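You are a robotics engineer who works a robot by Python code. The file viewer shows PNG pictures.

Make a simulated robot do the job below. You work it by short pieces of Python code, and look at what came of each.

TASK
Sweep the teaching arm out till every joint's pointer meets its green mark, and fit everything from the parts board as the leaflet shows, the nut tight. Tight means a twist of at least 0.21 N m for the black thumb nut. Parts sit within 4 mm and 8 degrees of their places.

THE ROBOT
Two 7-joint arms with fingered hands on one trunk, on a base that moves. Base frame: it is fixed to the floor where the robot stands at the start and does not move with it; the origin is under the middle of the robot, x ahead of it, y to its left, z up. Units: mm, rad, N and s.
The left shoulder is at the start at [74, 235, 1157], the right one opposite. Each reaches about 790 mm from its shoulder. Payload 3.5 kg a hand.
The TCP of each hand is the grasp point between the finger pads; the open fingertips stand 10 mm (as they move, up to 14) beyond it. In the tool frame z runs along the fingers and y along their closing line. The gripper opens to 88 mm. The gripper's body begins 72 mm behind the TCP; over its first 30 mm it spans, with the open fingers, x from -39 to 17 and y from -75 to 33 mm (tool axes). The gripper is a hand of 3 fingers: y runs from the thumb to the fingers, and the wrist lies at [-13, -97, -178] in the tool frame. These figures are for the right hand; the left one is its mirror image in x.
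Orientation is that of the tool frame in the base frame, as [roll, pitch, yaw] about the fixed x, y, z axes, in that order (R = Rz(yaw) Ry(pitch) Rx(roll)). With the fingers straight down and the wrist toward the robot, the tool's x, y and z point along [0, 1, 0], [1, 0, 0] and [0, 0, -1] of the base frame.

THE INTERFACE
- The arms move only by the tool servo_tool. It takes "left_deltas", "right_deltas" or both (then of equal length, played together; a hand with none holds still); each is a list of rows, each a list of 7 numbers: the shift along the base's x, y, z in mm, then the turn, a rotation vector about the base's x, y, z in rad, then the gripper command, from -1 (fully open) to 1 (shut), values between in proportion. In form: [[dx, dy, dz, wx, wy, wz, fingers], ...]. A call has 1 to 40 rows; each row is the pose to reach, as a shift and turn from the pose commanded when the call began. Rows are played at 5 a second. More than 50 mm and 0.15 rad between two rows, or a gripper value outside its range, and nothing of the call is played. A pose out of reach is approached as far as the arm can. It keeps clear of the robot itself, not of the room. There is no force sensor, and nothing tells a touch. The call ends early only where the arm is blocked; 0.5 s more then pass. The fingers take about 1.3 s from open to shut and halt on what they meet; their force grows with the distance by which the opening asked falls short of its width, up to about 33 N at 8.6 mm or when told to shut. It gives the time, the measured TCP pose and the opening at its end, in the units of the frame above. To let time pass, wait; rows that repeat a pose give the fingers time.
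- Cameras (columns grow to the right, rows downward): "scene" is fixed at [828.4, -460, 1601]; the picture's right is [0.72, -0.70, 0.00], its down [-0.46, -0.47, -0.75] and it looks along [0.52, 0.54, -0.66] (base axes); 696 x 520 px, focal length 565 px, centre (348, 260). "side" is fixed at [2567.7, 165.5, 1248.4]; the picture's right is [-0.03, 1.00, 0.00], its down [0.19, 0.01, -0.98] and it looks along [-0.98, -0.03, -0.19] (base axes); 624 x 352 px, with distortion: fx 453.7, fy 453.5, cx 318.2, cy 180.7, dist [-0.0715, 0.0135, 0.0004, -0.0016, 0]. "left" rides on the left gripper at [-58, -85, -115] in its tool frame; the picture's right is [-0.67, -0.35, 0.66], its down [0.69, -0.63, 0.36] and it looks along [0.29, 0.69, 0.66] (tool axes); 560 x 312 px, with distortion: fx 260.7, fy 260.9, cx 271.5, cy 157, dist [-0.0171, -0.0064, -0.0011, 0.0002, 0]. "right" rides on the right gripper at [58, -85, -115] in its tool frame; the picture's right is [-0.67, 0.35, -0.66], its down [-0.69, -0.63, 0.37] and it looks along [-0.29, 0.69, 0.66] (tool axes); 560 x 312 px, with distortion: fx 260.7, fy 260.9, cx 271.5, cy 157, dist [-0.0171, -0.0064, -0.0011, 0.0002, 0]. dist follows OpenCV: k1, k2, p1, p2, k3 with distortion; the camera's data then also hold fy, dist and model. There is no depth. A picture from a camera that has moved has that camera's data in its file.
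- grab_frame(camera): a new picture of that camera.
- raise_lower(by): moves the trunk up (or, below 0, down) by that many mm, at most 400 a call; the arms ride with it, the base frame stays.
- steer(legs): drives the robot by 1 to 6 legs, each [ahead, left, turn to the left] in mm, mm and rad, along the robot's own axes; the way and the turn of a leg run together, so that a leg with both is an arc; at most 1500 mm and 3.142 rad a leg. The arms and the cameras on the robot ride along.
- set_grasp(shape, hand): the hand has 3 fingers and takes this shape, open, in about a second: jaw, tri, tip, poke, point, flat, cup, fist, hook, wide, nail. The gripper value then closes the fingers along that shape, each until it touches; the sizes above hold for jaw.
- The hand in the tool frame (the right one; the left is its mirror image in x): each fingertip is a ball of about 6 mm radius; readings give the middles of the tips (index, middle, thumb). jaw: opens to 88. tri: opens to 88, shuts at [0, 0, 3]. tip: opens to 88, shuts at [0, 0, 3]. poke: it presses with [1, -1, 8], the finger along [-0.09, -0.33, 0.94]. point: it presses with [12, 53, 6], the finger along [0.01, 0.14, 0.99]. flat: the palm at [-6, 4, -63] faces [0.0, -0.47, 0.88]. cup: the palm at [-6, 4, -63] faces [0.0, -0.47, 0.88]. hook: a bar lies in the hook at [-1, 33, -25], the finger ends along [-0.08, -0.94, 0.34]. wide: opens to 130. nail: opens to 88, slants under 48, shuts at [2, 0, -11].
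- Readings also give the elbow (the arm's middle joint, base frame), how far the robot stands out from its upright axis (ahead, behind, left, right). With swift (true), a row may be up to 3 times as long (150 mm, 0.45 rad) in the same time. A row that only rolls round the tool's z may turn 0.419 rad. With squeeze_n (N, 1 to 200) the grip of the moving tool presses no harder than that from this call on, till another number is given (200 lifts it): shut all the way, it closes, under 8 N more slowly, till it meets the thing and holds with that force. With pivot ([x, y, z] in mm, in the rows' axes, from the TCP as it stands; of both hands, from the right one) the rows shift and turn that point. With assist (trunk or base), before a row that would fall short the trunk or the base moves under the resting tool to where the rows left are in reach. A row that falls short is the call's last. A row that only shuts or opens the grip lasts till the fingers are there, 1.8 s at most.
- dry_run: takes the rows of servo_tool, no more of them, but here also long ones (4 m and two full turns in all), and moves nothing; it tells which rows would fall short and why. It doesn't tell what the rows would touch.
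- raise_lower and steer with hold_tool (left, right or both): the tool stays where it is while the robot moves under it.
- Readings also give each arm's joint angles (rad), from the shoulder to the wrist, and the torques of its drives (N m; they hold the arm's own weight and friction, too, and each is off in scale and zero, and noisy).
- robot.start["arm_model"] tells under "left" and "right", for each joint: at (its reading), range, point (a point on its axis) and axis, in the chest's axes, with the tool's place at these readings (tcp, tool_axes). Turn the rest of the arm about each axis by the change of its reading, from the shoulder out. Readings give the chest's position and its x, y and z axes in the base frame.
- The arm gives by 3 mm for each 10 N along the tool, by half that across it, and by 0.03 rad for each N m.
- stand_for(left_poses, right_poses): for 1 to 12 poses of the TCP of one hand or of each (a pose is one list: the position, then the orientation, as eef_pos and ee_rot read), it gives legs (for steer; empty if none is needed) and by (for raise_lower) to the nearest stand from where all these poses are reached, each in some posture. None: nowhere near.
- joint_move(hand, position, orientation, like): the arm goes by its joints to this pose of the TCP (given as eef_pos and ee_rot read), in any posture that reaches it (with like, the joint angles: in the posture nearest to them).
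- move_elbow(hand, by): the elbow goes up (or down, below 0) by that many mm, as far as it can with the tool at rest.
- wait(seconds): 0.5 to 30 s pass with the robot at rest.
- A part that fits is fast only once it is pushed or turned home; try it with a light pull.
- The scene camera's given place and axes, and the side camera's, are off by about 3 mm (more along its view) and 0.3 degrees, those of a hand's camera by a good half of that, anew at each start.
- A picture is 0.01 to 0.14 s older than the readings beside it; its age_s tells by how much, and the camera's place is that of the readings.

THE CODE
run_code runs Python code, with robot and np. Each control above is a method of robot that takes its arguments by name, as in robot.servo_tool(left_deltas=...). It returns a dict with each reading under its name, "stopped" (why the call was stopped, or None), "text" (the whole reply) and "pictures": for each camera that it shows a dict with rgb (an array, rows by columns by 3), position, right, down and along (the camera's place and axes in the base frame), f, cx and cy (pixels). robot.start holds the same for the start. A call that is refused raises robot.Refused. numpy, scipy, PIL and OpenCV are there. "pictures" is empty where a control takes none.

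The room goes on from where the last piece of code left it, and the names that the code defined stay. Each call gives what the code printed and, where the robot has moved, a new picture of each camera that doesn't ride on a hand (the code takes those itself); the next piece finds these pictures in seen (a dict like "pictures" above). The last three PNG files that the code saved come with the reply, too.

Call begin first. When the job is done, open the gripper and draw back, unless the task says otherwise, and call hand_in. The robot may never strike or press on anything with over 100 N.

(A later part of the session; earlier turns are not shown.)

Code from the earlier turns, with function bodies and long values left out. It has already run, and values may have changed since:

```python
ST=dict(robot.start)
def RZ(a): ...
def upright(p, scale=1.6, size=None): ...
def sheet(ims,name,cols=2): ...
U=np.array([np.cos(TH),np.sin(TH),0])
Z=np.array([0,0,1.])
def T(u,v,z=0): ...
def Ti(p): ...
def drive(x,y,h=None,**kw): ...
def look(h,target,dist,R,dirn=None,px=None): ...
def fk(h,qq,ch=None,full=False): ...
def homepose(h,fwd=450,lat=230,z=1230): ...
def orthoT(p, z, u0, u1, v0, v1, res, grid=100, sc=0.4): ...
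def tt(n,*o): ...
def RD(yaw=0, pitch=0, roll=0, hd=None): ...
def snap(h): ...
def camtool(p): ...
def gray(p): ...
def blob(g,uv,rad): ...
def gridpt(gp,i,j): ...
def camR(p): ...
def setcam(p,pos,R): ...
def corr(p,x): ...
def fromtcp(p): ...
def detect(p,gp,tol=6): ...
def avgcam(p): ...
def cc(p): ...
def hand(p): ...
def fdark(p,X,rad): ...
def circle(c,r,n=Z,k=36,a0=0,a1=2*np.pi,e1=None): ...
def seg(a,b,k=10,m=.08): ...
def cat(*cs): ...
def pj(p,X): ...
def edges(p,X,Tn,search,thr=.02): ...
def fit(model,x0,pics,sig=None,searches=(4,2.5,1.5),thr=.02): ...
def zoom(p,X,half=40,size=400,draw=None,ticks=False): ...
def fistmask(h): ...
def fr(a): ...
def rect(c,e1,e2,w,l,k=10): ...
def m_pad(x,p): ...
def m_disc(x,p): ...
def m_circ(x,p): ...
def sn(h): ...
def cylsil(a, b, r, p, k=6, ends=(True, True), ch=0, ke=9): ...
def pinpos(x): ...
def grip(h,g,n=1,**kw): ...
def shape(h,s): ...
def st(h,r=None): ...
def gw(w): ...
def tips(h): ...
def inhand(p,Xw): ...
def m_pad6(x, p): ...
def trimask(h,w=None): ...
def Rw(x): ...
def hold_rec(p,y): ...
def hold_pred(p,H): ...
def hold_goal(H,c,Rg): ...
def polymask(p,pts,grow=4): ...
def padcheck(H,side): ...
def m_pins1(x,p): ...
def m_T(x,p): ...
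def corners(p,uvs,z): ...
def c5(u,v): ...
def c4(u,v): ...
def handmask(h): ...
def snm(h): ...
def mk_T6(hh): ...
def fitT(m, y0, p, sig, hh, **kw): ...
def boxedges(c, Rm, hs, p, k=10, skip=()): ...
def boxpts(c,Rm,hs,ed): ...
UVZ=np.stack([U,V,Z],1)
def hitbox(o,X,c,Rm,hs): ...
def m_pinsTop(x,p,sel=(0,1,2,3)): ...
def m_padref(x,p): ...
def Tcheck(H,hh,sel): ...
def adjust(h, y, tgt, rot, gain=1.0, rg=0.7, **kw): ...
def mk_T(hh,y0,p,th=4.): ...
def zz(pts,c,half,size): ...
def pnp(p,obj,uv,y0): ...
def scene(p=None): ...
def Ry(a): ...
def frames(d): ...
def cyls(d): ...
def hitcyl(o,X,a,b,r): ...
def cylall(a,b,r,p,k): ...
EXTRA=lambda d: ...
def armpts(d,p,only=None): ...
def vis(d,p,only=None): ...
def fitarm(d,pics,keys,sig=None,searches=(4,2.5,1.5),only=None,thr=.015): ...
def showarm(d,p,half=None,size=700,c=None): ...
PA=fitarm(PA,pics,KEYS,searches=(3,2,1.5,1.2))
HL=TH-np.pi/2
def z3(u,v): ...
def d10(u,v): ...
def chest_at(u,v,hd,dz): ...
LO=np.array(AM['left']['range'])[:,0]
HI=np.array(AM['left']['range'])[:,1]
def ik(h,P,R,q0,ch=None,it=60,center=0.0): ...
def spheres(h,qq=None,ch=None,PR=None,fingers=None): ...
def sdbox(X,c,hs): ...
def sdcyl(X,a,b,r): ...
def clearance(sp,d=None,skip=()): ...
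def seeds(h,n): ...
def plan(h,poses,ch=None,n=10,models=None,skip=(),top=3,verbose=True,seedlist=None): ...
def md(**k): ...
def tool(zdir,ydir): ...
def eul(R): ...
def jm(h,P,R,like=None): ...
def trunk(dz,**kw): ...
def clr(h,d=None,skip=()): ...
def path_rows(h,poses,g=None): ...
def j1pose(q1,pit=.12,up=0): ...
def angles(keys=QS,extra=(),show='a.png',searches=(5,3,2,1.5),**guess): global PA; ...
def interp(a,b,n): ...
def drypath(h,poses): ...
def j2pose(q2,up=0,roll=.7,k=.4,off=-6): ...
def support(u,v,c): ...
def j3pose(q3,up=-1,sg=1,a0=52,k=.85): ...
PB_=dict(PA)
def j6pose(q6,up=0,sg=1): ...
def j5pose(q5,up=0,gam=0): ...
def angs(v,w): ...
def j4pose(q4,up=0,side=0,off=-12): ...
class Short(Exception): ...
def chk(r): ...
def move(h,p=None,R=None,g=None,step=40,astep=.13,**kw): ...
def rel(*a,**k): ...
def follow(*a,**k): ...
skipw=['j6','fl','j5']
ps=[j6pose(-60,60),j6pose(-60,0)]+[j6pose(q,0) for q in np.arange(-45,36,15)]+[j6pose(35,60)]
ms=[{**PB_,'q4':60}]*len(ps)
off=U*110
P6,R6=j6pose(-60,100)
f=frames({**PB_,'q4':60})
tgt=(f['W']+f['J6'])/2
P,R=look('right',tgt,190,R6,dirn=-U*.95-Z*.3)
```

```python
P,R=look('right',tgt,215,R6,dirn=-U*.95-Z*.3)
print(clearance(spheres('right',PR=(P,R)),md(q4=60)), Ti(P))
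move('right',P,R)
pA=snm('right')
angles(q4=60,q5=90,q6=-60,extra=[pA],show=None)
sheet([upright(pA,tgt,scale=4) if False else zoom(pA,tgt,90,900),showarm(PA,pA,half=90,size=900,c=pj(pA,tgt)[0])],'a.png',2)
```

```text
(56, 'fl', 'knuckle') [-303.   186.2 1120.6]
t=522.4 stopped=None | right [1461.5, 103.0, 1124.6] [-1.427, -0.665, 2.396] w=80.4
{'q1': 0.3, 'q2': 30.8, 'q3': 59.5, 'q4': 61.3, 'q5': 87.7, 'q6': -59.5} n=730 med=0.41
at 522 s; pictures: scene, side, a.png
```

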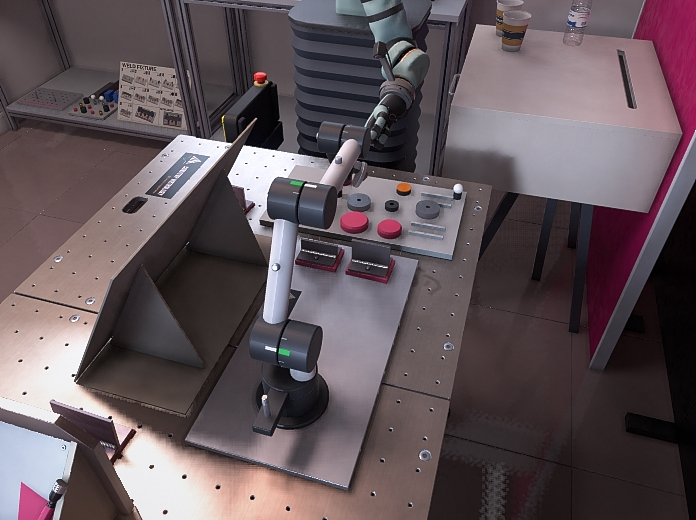

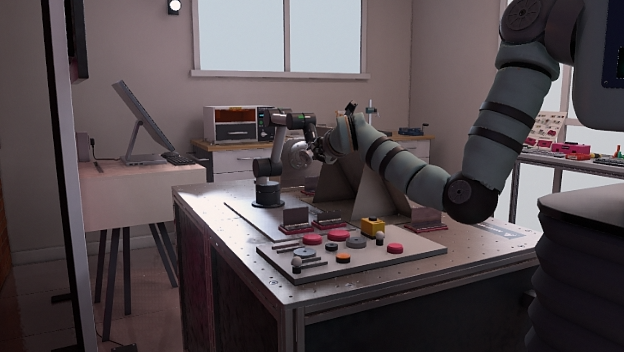

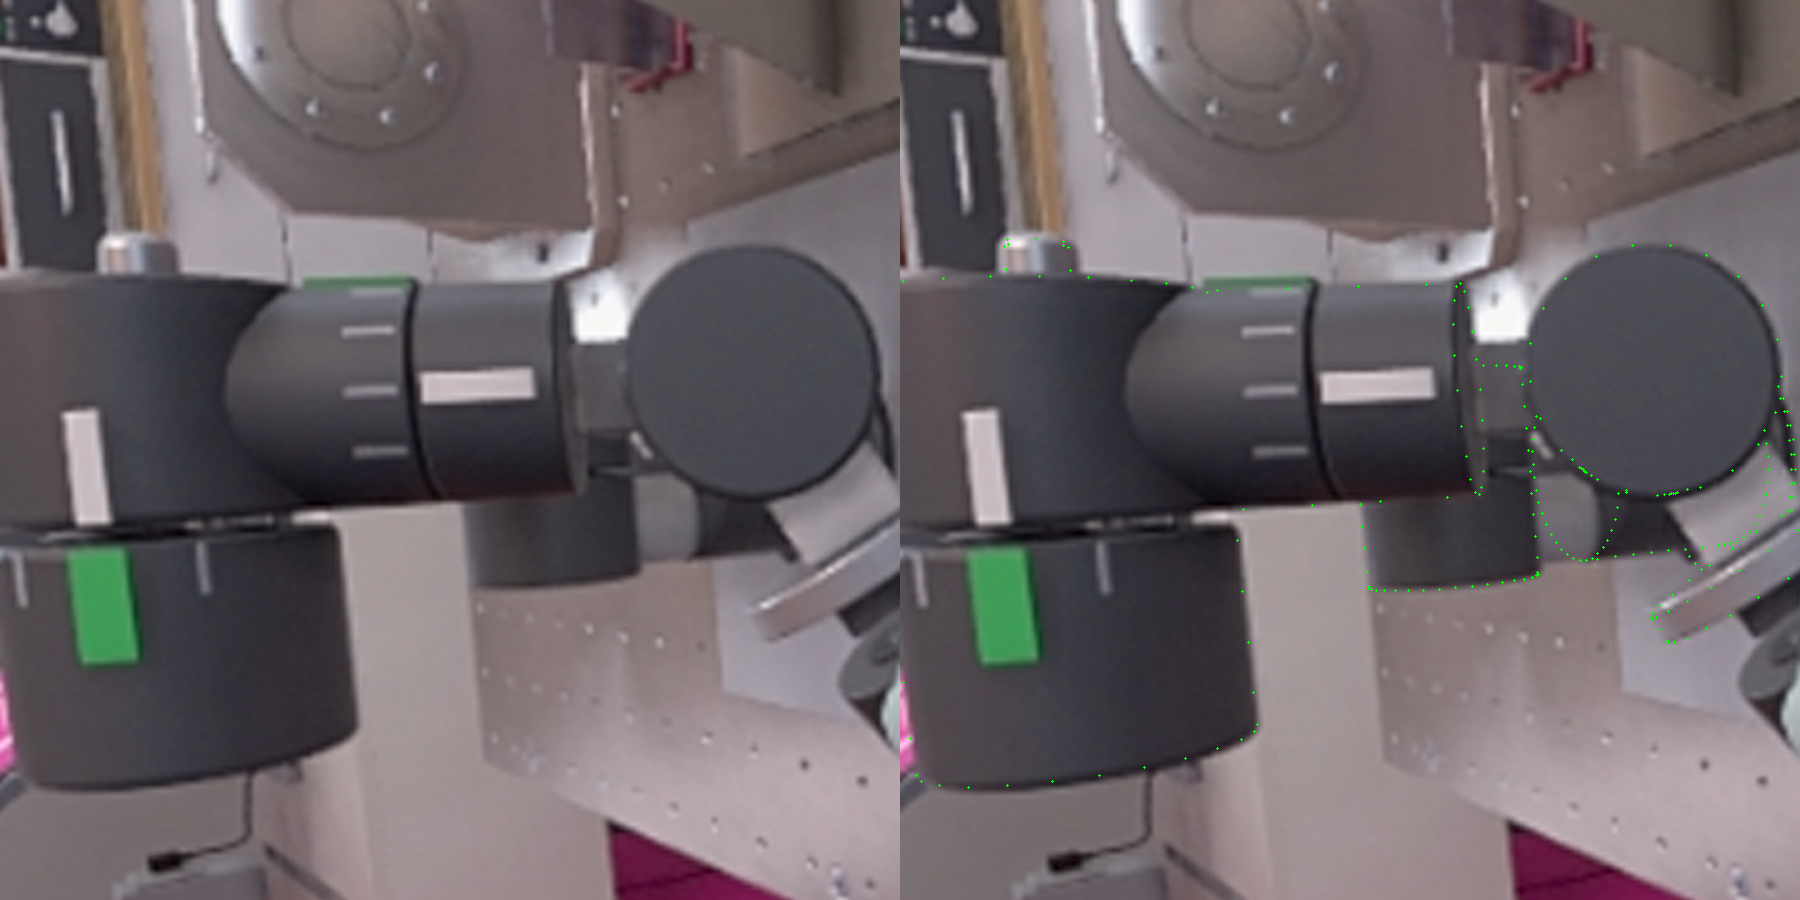

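```python
d0={**PB_,'q4':60}
# refine J6 centre from this picture
f=frames(d0)
def m_c(x,p):
    c=f['J6']+f['R5'][:,1]*20.5+f['R5'][:,0]*x[0]+f['R5'][:,2]*x[1]
    a=np.linspace(0,2*np.pi,60,endpoint=False);e1,e2=f['R5'][:,0],f['R5'][:,2]
    return c+x[2]*(np.outer(np.cos(a),e1)+np.outer(np.sin(a),e2)),(-np.outer(np.sin(a),e1)+np.outer(np.cos(a),e2))
x=fit(m_c,[0,0,18],[pA],sig=[5,5,2],searches=(4,2));print(x,fit.info)
P,R=j6pose(-60,60);move('right',P,R)
shape('right','tri');grip('right',gw(46),2)
P,R=j6pose(-60,35);move('right',P,R,step=10)
pB=snm('right')
x=fit(m_c,[0,0,18],[pA,pB],sig=[5,5,2],searches=(4,2));print(x,fit.info)
print(tips('right') if 'tips' in globals() else '')
sheet([zoom(pB,f['J6'],90,800,draw=m_c(x,pB)[0])],'a.png',1)
```

```text
[-0.4  3.  18.5] n=60 med=0.17
t=524.2 stopped=None | right [1432.5, 146.9, 1143.6] [-2.203, -0.562, 2.449] w=80.4
t=527.9 stopped=None | right [1413.1, 136.7, 1131.1] [-2.204, -0.571, 2.448] w=45.5
[-0.5  2.9 18.4] n=96 med=0.40
[[1406.9  160.3 1113. ]
 [1417.6  152.7 1105.5]
 [1411.   113.3 1150.4]]
at 528 s; pictures: scene, side, a.png
```

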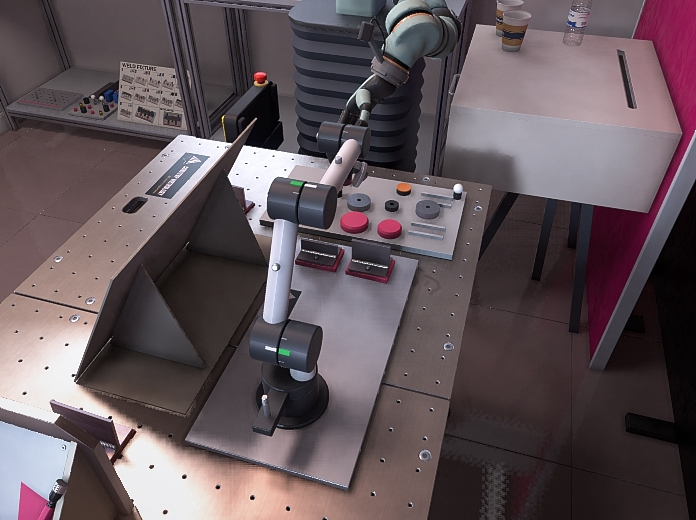

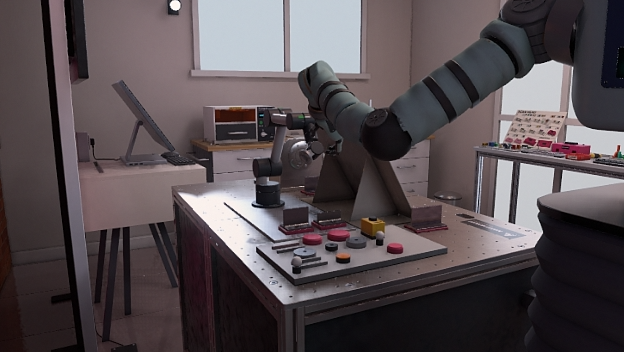

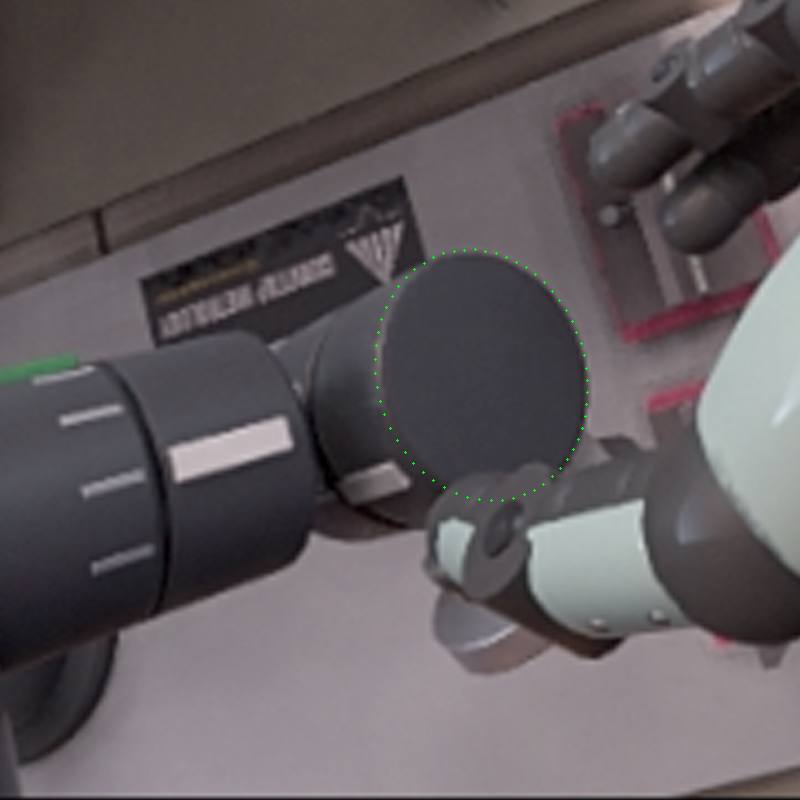

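```python
PB_['L3']=90.5;PA['L3']=90.5
P,R=j6pose(-60,15);move('right',P,R,step=10)
P,R=j6pose(-60,0);move('right',P,R,step=5)
grip('right',1,1,squeeze_n=22);st('right')
pC=snm('right')
follow('right',j6pose,-60,-30,6)
pD=snm('right')
f=frames({**PB_,'q4':60})
sheet([zoom(pC,f['J6'],90,800),zoom(pD,f['J6'],90,800)],'b.png',2)
angles(q4=60,q5=90,q6=-30,extra=[pD],show=None)
```

```text
t=528.9 stopped=None | right [1396.0, 129.0, 1118.4] [-2.204, -0.563, 2.439] w=45.5
t=529.7 stopped=None | right [1388.2, 121.8, 1111.8] [-2.204, -0.555, 2.446] w=45.5
right T [-353.3  237.5 1111.5] rpy [-2.205, -0.554, 2.45] w 31.9 stop None
at -30.0 dev(T) [ 2.  -1.6  0.2] rot [-0.007, -0.008, 0.002] w 27.6 tq [8.64, 13.26, -4.42, 6.03, -0.56, -1.12, -0.05] None clr (116, 'leaflet', 'knuckle')
{'q1': 0.2, 'q2': 30.9, 'q3': 59.4, 'q4': 59.4, 'q5': 88.1, 'q6': -33.1} n=656 med=0.48
at 533 s; pictures: scene, side, b.png
```

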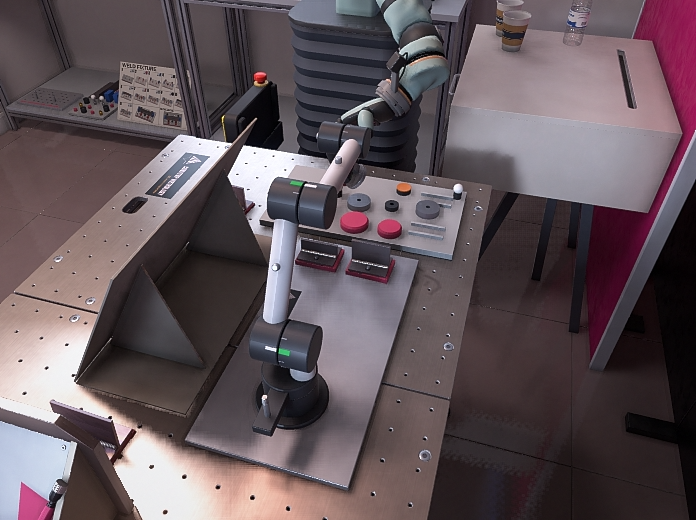

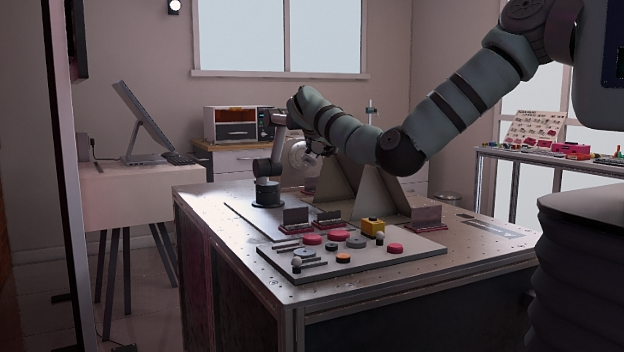

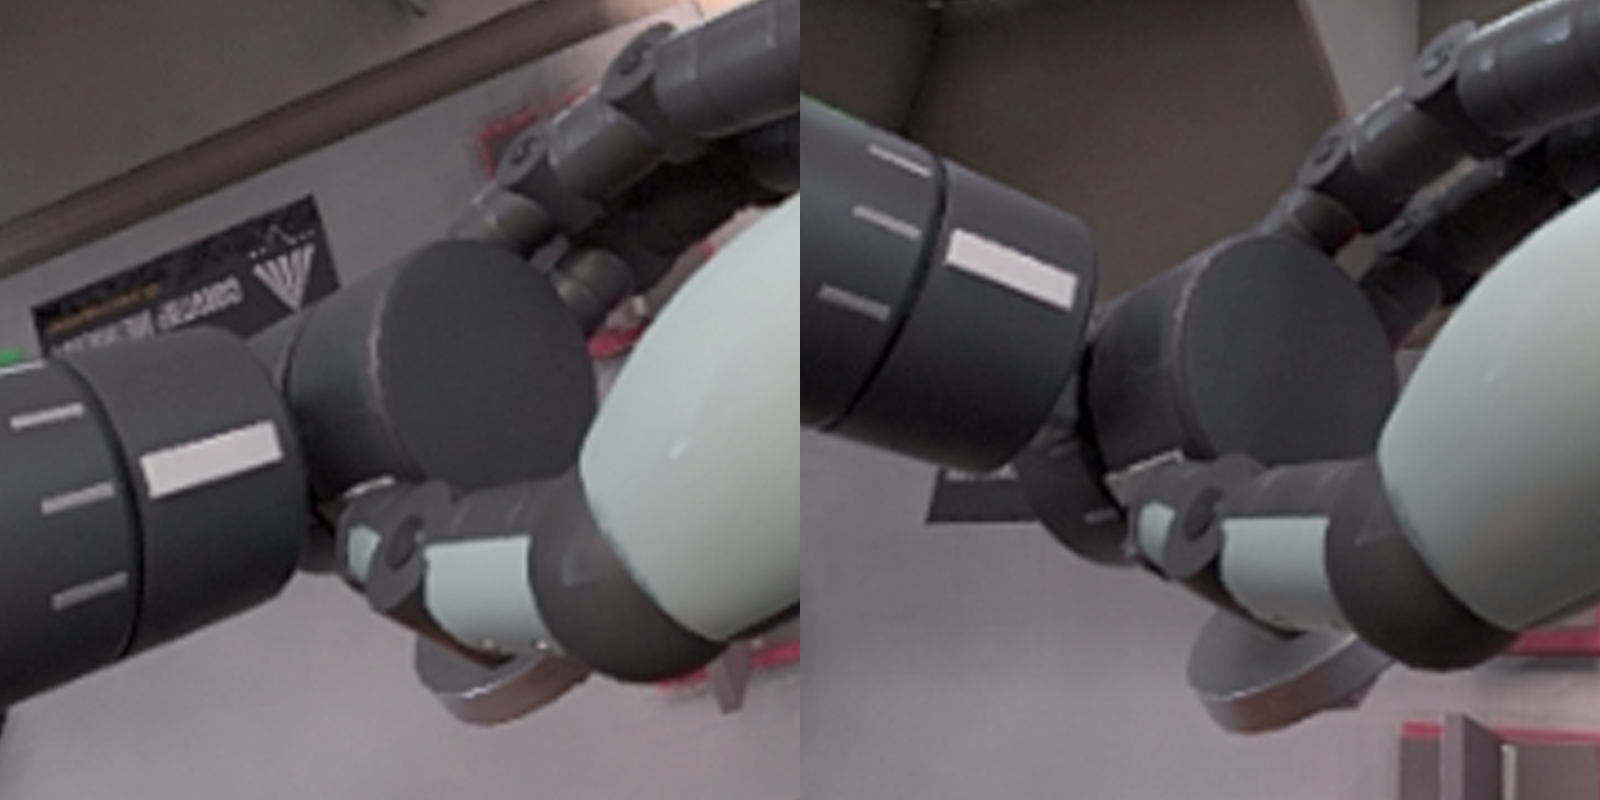

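```python
follow('right',j6pose,-30,0,6)
pC=snm('right')
follow('right',j6pose,0,30,6)
pD=snm('right')
sheet([zoom(pC,f['J6'],90,800),zoom(pD,f['J6'],90,800)],'b.png',2)
angles(q4=60,q5=90,q6=25,extra=[pD],show='a.png')
```

```text
at 0.0 dev(T) [ 2.1 -1.6  1.5] rot [-0.006, -0.002, -0.003] w 27.5 tq [7.61, 10.96, -3.56, 6.24, -0.38, -1.06, -0.01] None clr (111, 'leaflet', 'knuckle')
at 30.0 dev(T) [ 2.1 -1.4 -0.7] rot [-0.004, -0.001, -0.007] w 27.3 tq [6.57, 9.44, -2.84, 6.24, -0.19, -0.94, -0.01] None clr (117, 'leaflet', 'knuckle')
{'q1': 0.2, 'q2': 30.9, 'q3': 59.7, 'q4': 59.9, 'q5': 88.4, 'q6': 21.5} n=816 med=0.54
at 536 s; pictures: scene, side, b.png, a.png
```

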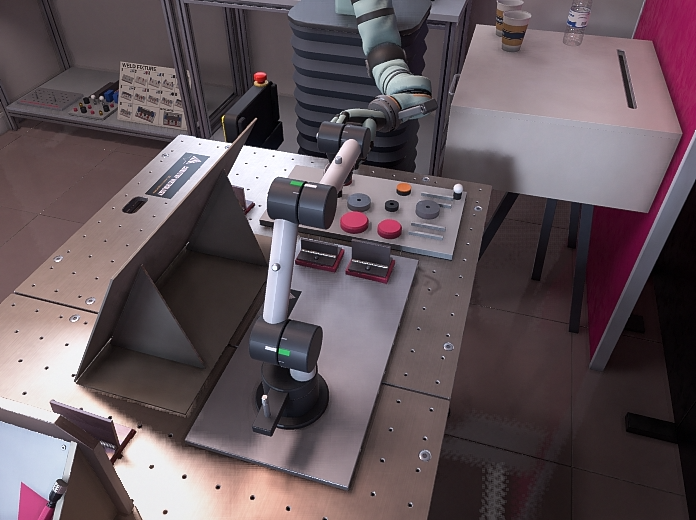

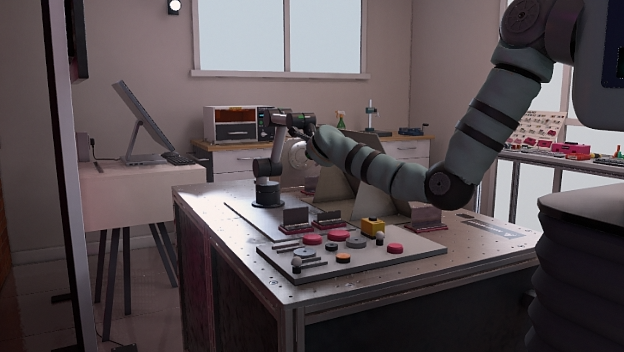

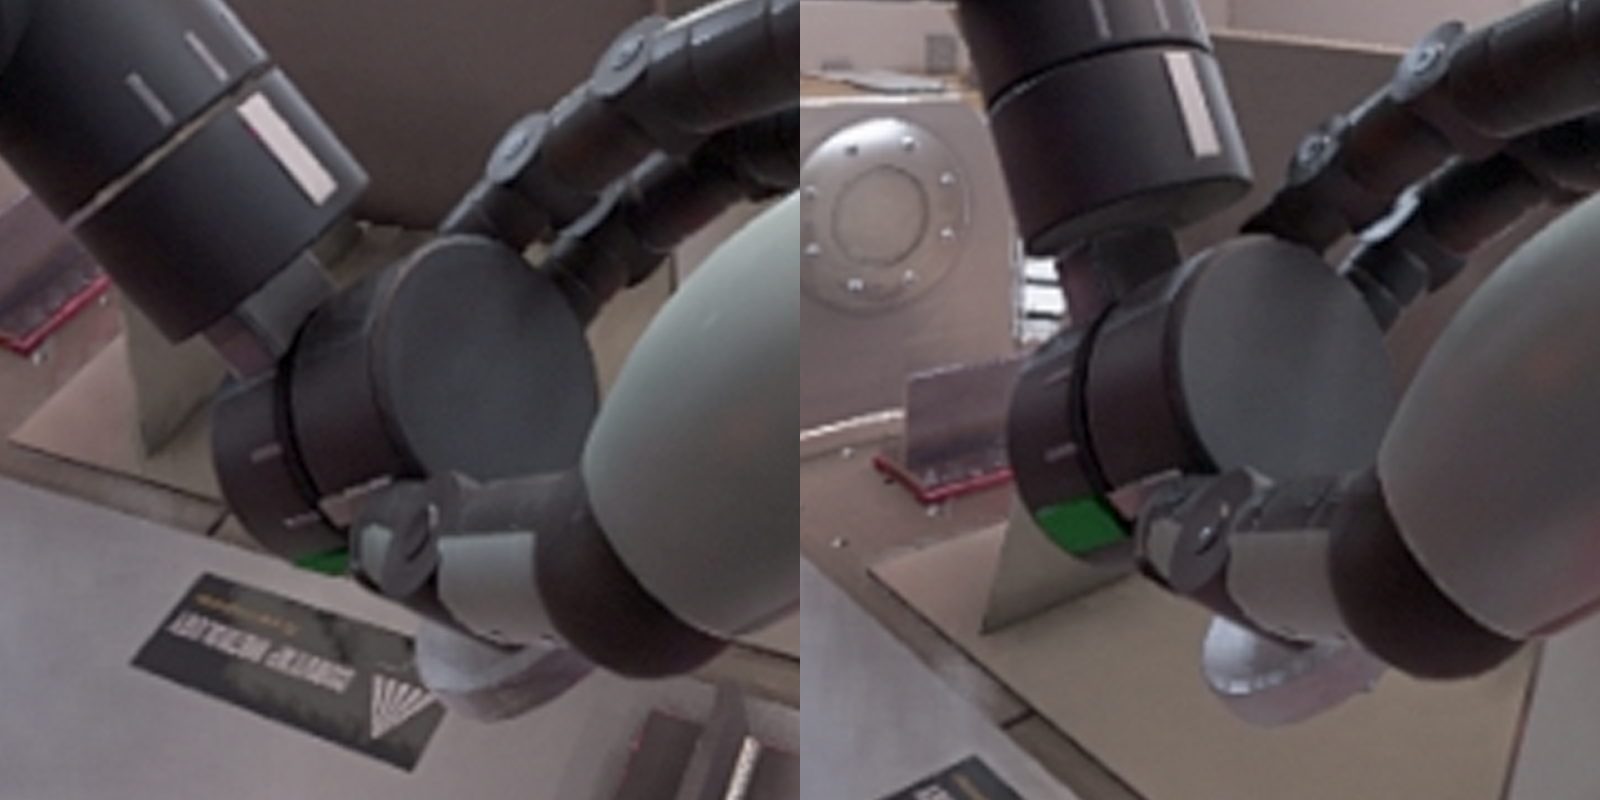

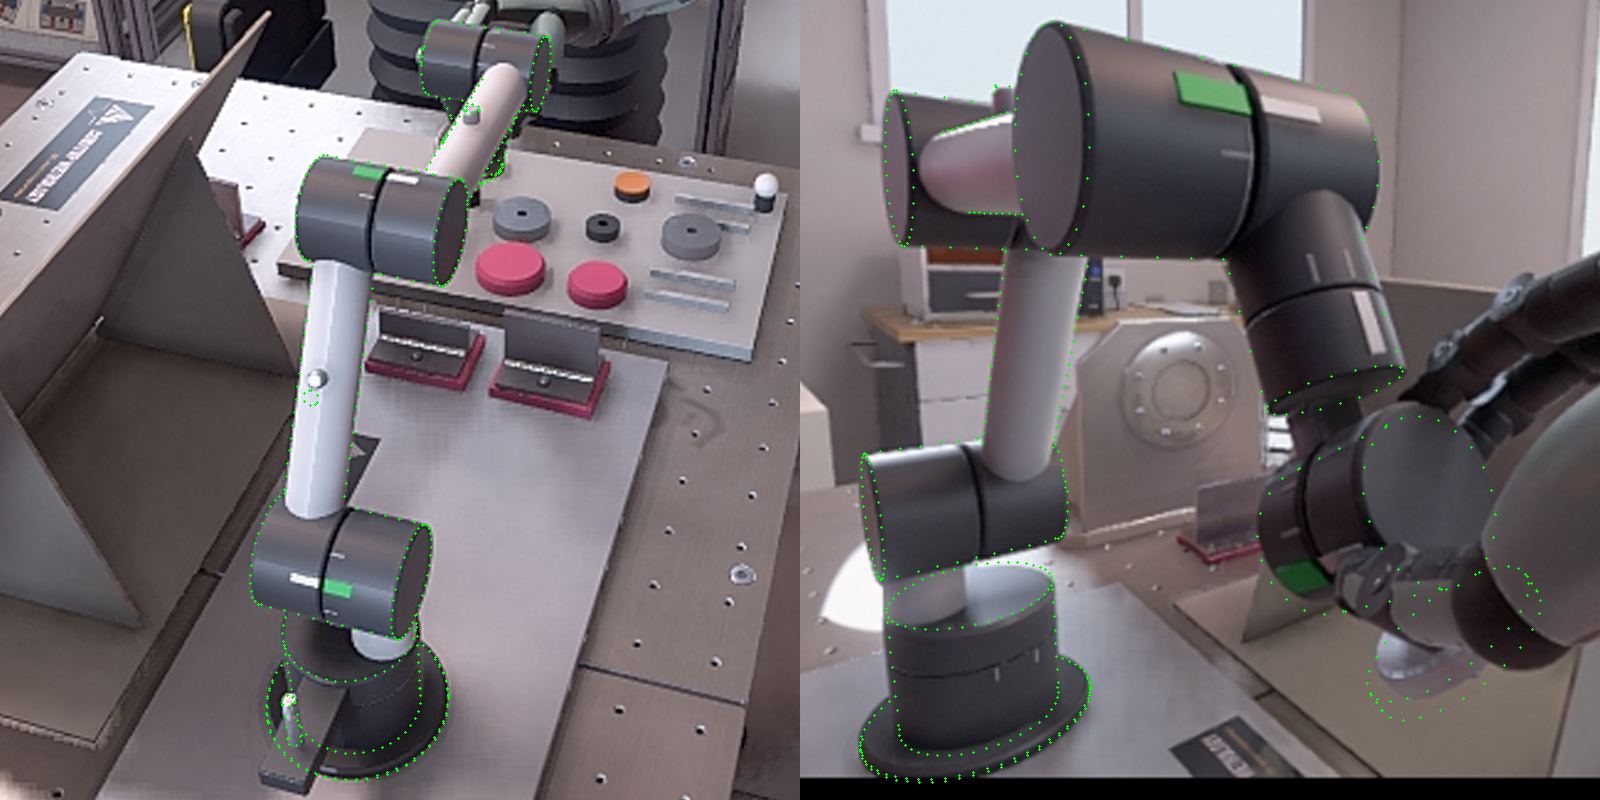

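```python
follow('right',j6pose,30,33,1)
pC=snm('right')
grip('right',gw(46),2)
P,R=j6pose(33,30);move('right',P,R,step=10)
pD=snm('right')
zoom.gamma=.7
sheet([zoom(pC,f['J6'],60,800),zoom(pD,f['J6'],60,800)],'b.png',2)
```

```text
at 33.0 dev(T) [ 2.1 -1.4 -0.6] rot [-0.002, -0.002, -0.008] w 27.5 tq [6.21, 9.29, -2.85, 6.27, -0.34, -0.95, 0.06] None clr (117, 'leaflet', 'knuckle')
t=539.0 stopped=None | right [1408.4, 136.9, 1127.4] [2.296, -0.71, -1.588] w=46.6
at 539 s; pictures: scene, side, b.png
```

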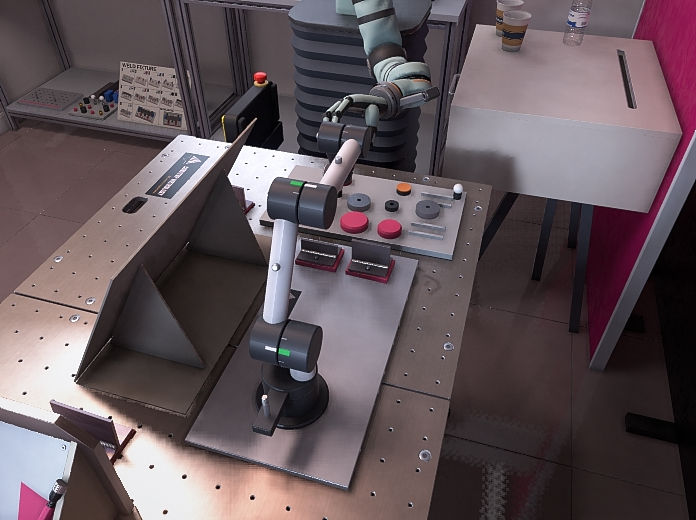

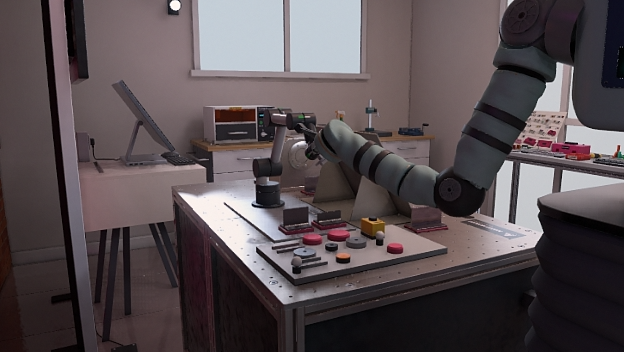

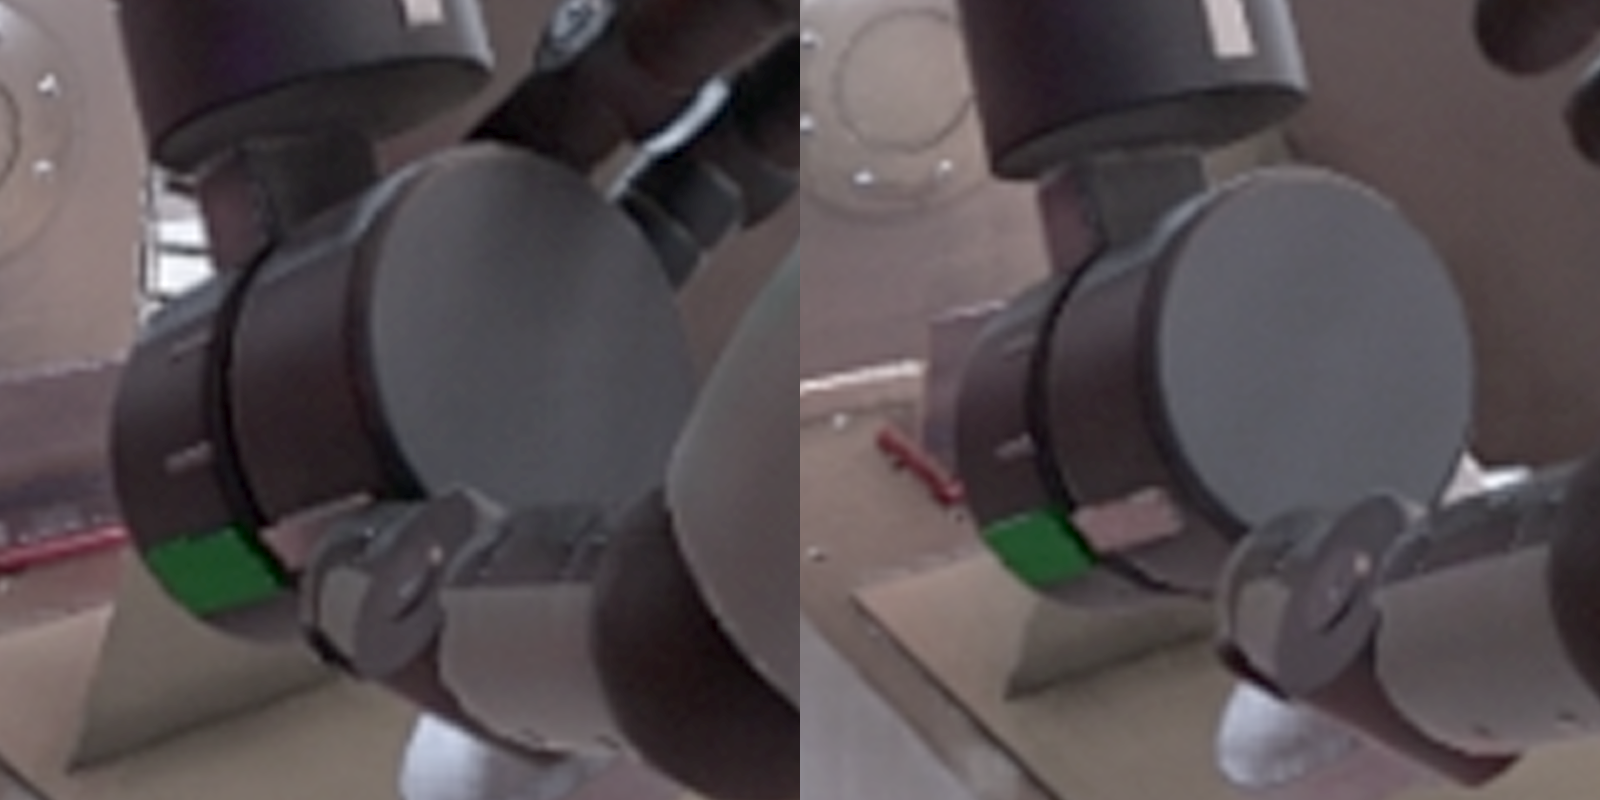

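```python
zoom.gamma=1
P,R=j6pose(33,90);move('right',P,R,step=20)
PB_['q6']=30;PB_['q4']=60
ps=[j5pose(90,60),j5pose(90,0)]+[j5pose(q,0) for q in np.arange(75,-6,-15)]+[j5pose(-4,0),j5pose(-4,60)]
ms=[{**PB_,'q5':q} for q in [90,90,*np.arange(75,-6,-15),-4,-4]]
for u_,dz in [(330,200),(380,200),(420,200),(330,100),(420,80)]:
    print(u_,dz);plan('right',ps,chest_at(u_,403,HL,dz),models=ms,skip=skipw,seedlist=[np.array(ST['right_joint angles'])]+list(seeds('right',8)))
print(ST['right_joint angles'])
```

```text
t=540.7 stopped=None | right [1456.0, 159.3, 1157.1] [2.289, -0.715, -1.591] w=46.6
330 200
  margin 0.19 (40, 'wr', 'body') [0.59, 0.6, 0.84, 1.01, -0.44, -2.25, 0.25] -> [-0.61, 0.25, 1.05, 2.33, 0.94, -0.96, -0.77] elbowT [ -79.  195. 1142.]
  margin 0.04 (40, 'wr', 'body') [1.27, 0.52, 2.11, 1.02, 0.08, 1.31, 2.51] -> [2.53, 1.53, 2.06, 2.24, -0.19, -1.78, 2.66] elbowT [ -23.   74. 1249.]
380 200
  margin 0.37 (40, 'wr', 'body') [0.73, 0.76, 0.94, 0.62, -0.67, -2.0, 0.26] -> [-0.41, 0.29, 1.21, 2.15, 1.11, -1.09, -0.99] elbowT [ -61.  173. 1195.]
420 200
  none
330 100
  margin 0.09 (40, 'wr', 'body') [1.02, 0.47, 1.37, 1.22, 0.69, 1.7, 1.81] -> [0.59, 0.45, 1.82, 2.42, 2.5, 2.68, 0.12] elbowT [ -28.  104. 1097.]
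  margin 0.09 (33, 'board', 'arm') [0.66, 0.65, 0.85, 1.21, 0.93, 2.34, 1.44] -> [0.56, 0.44, 1.81, 2.42, 2.54, 2.64, 0.18] elbowT [ -89.  180. 1063.]
  margin 0.09 (28, 'board', 'arm') [0.71, 0.61, 0.93, 1.21, -0.64, -2.23, -0.06] -> [0.13, 0.37, 1.62, 2.42, 1.46, -2.12, -0.74] elbowT [ -78.  169. 1063.]
420 80
  margin 0.19 (40, 'wr', 'body') [0.82, 1.05, 0.57, 0.52, 1.41, 2.14, 1.86] -> [0.71, 0.7, 1.83, 2.06, 2.45, 2.5, 0.06] elbowT [ -63.  178. 1149.]
[0.354, -0.01, 1.197, 1.913, 1.379, 1.093, -1.773]
at 541 s; pictures: scene, side
```

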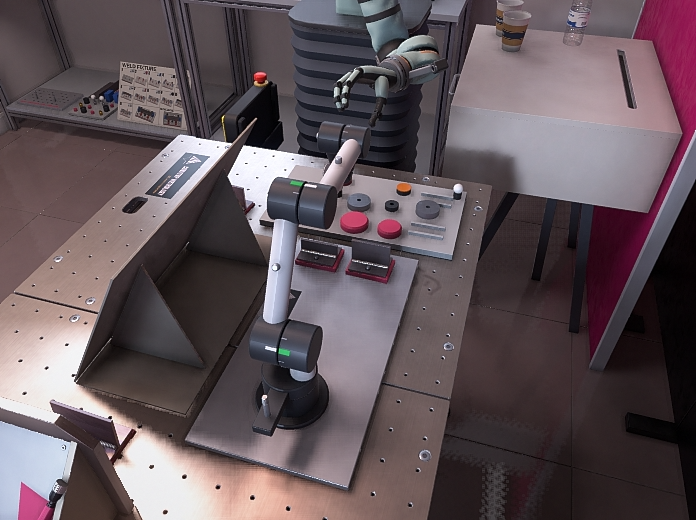

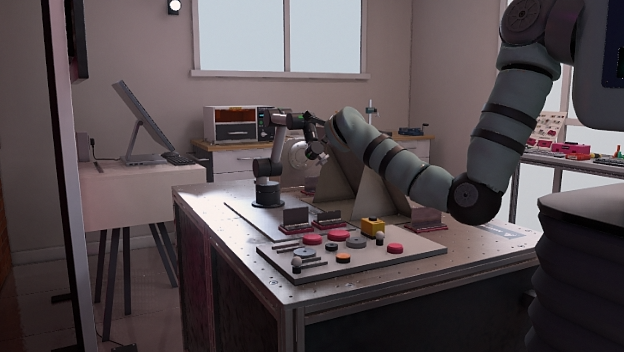

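```python
drive(*T(560,403)[:2],HL)
P,R=j5pose(90,80)
jm('right',P+U*200+Z*40,R,like=[0.66,0.68,0.9,0.8,-0.55,-2.1,0.25])
print(clr('right',{**PB_}))
```

```text
base [2116.3, 703.1, -1.076] T [563.6 402.5   0. ] None t 542.6
Traceback (most recent call last):
  File "code106", line 4, in <module>
    jm('right',P+U*200+Z*40,R,like=[0.66,0.68,0.9,0.8,-0.55,-2.1,0.25])
    ~~^^^^^^^^^^^^^^^^^^^^^^^^^^^^^^^^^^^^^^^^^^^^^^^^^^^^^^^^^^^^^^^^^
  File "code67", line 5, in jm
    r=upd(robot.joint_move(hand=h,position=[float(a) for a in P],orientation=eul(R),**kw));st(h,r);print('  q',ST[h+'_joint angles'],'elbow',Ti(ST[h+'_elbow']).round());return r
          ~~~~~~~~~~~~~~~~^^^^^^^^^^^^^^^^^^^^^^^^^^^^^^^^^^^^^^^^^^^^^^^^^^^^^^^^^^^^^^^
Refused: it found no way there; nothing moved
at 543 s; pictures: scene, side
```

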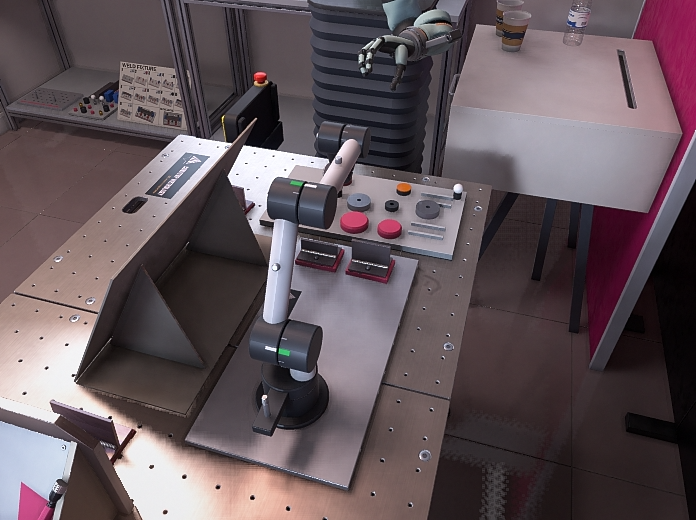

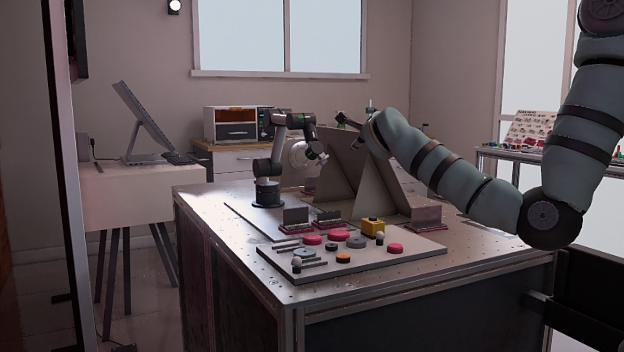

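```python
q0=np.array(ST['right_joint angles']);q1=np.array([-0.2,0.35,1.25,2.0,1.0,-1.09,-0.95])
for t in np.linspace(0,1,5):
    q=q0+(q1-q0)*t;P,R=fk('right',q);print(Ti(P).round(),clearance(spheres('right',q),PB_))
def jvia(h,q1,n=3):
    q0=np.array(ST[h+'_joint angles'])
    for t in np.linspace(0,1,n+1)[1:]:
        q=q0+(np.array(q1)-q0)*t;P,R=fk(h,q);jm(h,P,R,like=q)
```

```text
[-133.  240. 1161.] (244, 'fl', 'knuckle')
[-162.  238. 1255.] (248, 'table', 'arm')
[-163.  199. 1287.] (242, 'table', 'arm')
[-162.  181. 1249.] (241, 'table', 'arm')
[-168.  227. 1182.] (219, 'fl', 'knuckle')
at 543 s; pictures: none, as the robot has not moved
```

```python
jvia('right',q1,2)
off=U*200
ps=[j5pose(0,100),j5pose(30,90),j5pose(60,80),j5pose(90,70),j5pose(90,0),j5pose(60,0),j5pose(30,0),j5pose(-4,0),j5pose(-4,60)]
print(drypath('right',[(P+off,R) for P,R in ps]))
```

```text
right T [-164.1  199.  1286.3] rpy [1.632, 0.128, -0.809] w 46.6 stop None
  q [0.096, 0.154, 1.246, 1.983, 1.201, -0.028, -1.368] elbow [ 249.  350. 1070.]
right T [-174.   226.7 1179. ] rpy [2.599, 0.946, 0.002] w 46.1 stop None
  q [-0.752, 0.668, 0.885, 1.988, 0.572, -0.614, -0.202] elbow [ 135.  578. 1203.]
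right hand would fall short: row 4 (row 4: the arm is stretched; short by 3.0 mm and 0.035 rad; another posture of the arm reaches the last pose; with assist the robot looks for a place from which the rows are in reach)
at 547 s; pictures: scene, side
```

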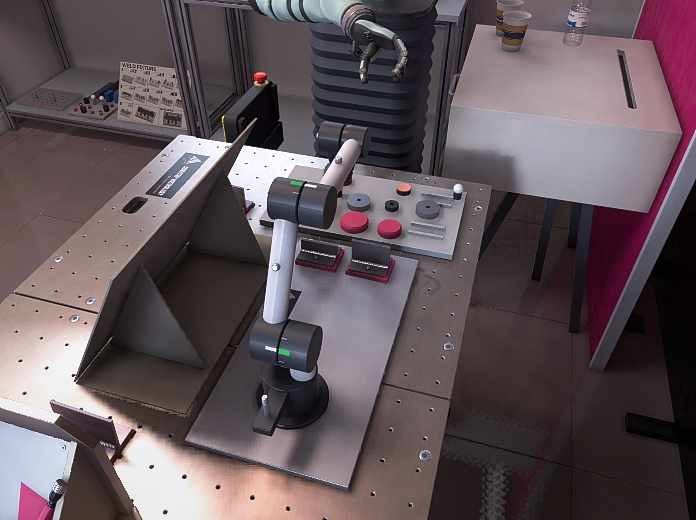

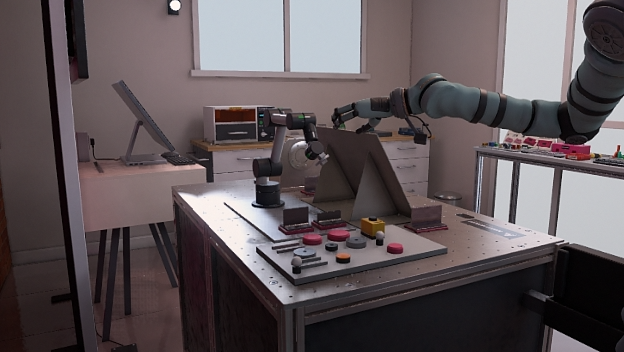

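```python
for uo in (200,233,270):
  for upd_ in (70,45):
    ps=[j5pose(0,100),j5pose(30,90),j5pose(60,70),j5pose(90,upd_),j5pose(90,0),j5pose(60,0),j5pose(30,0),j5pose(-4,0),j5pose(-4,60)]
    print(uo,upd_,drypath('right',[(P+U*uo,R) for P,R in ps])[:170])
print(LO,HI)
```

```text
200 70 right hand would fall short: row 4 (row 4: the arm is stretched; short by 3.0 mm and 0.035 rad; another posture of the arm reaches the last pose; with assist the robot lo
200 45 every row is in reach
233 70 every row is in reach
233 45 every row is in reach
270 70 right hand would fall short: row 1 (row 1: joint 4 at its end (1 is at the shoulder); short by 17.0 mm and 0.035 rad; another posture of the arm reaches the last pose; wi
270 45 right hand would fall short: row 1 (row 1: joint 4 at its end (1 is at the shoulder); short by 17.0 mm and 0.035 rad; another posture of the arm reaches the last pose; wi
[-1.2 -0.4 -2.6  0.  -2.9 -2.9 -3. ] [3.  2.6 2.6 2.5 2.9 2.9 3. ]
at 547 s; pictures: scene, side
```

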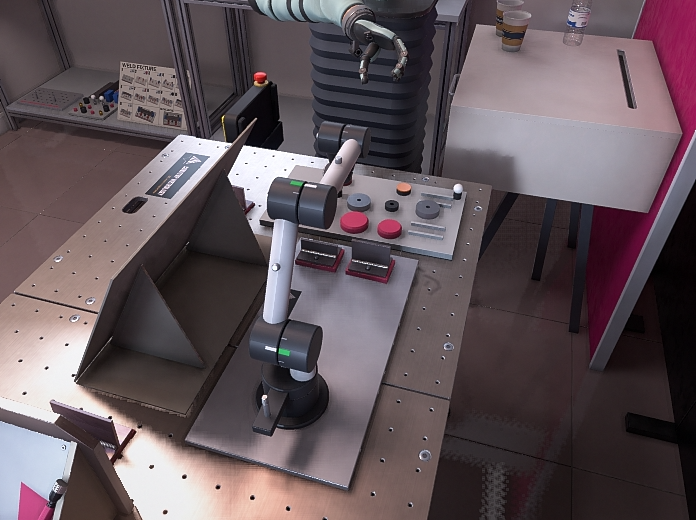

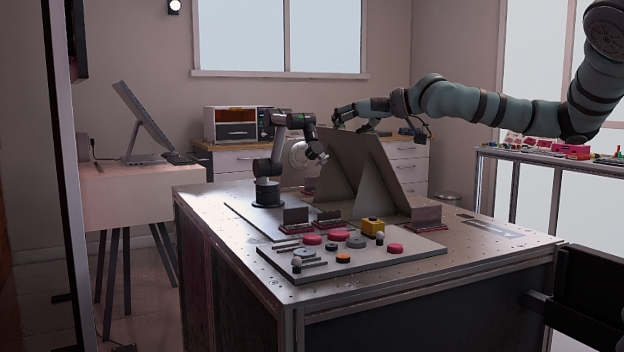

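```python
off=U*218
for a_ in [(0,110),(30,100),(60,85)]:
    P,R=j5pose(*a_);move('right',P+off,R)
print(ST['right_joint angles'],Ti(ST['right_elbow']))
sp=[(c-off,r,n) for c,r,n in spheres('right',np.array(ST['right_joint angles']))];print(clearance(sp,PB_))
drive(*T(345,403)[:2],HL)
grip('right',gw(64),1)
for a_ in [(75,70),(90,55)]:
    P,R=j5pose(*a_);move('right',P,R,step=20);print(clr('right',PB_))
pA=snm('right')
angles(q4=60,q5=90,q6=30,extra=[pA])
```

```text
t=548.5 stopped=None | right [1655.6, 267.8, 1162.1] [3.14, 1.044, 0.503] w=46.1
t=550.6 stopped=None | right [1659.6, 212.7, 1147.3] [-2.611, 1.049, 0.51] w=46.1
t=552.2 stopped=None | right [1637.9, 173.3, 1125.5] [-2.099, 1.043, 0.493] w=46.1
[0.18, 0.641, 0.421, 1.566, 0.272, -2.382, 0.368] [ 134.3  312.2 1133.1]
(94, 'wr', 'knuckle')
base [1921.1, 599.5, -1.078] T [342.6 404.2   0. ] None t 554.5
t=556.6 stopped=None | right [1423.9, 61.5, 1115.8] [-1.829, 1.051, 0.507] w=64.0
(80, 'wr', 'knuckle')
t=557.7 stopped=None | right [1404.8, 66.1, 1103.3] [-1.566, 1.046, 0.502] w=64.0
(72, 'wr', 'knuckle')
{'q1': 0.0, 'q2': 30.2, 'q3': 60.2, 'q4': 59.8, 'q5': 89.3, 'q6': 23.0} n=711 med=0.44
at 558 s; pictures: scene, side, a.png
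```

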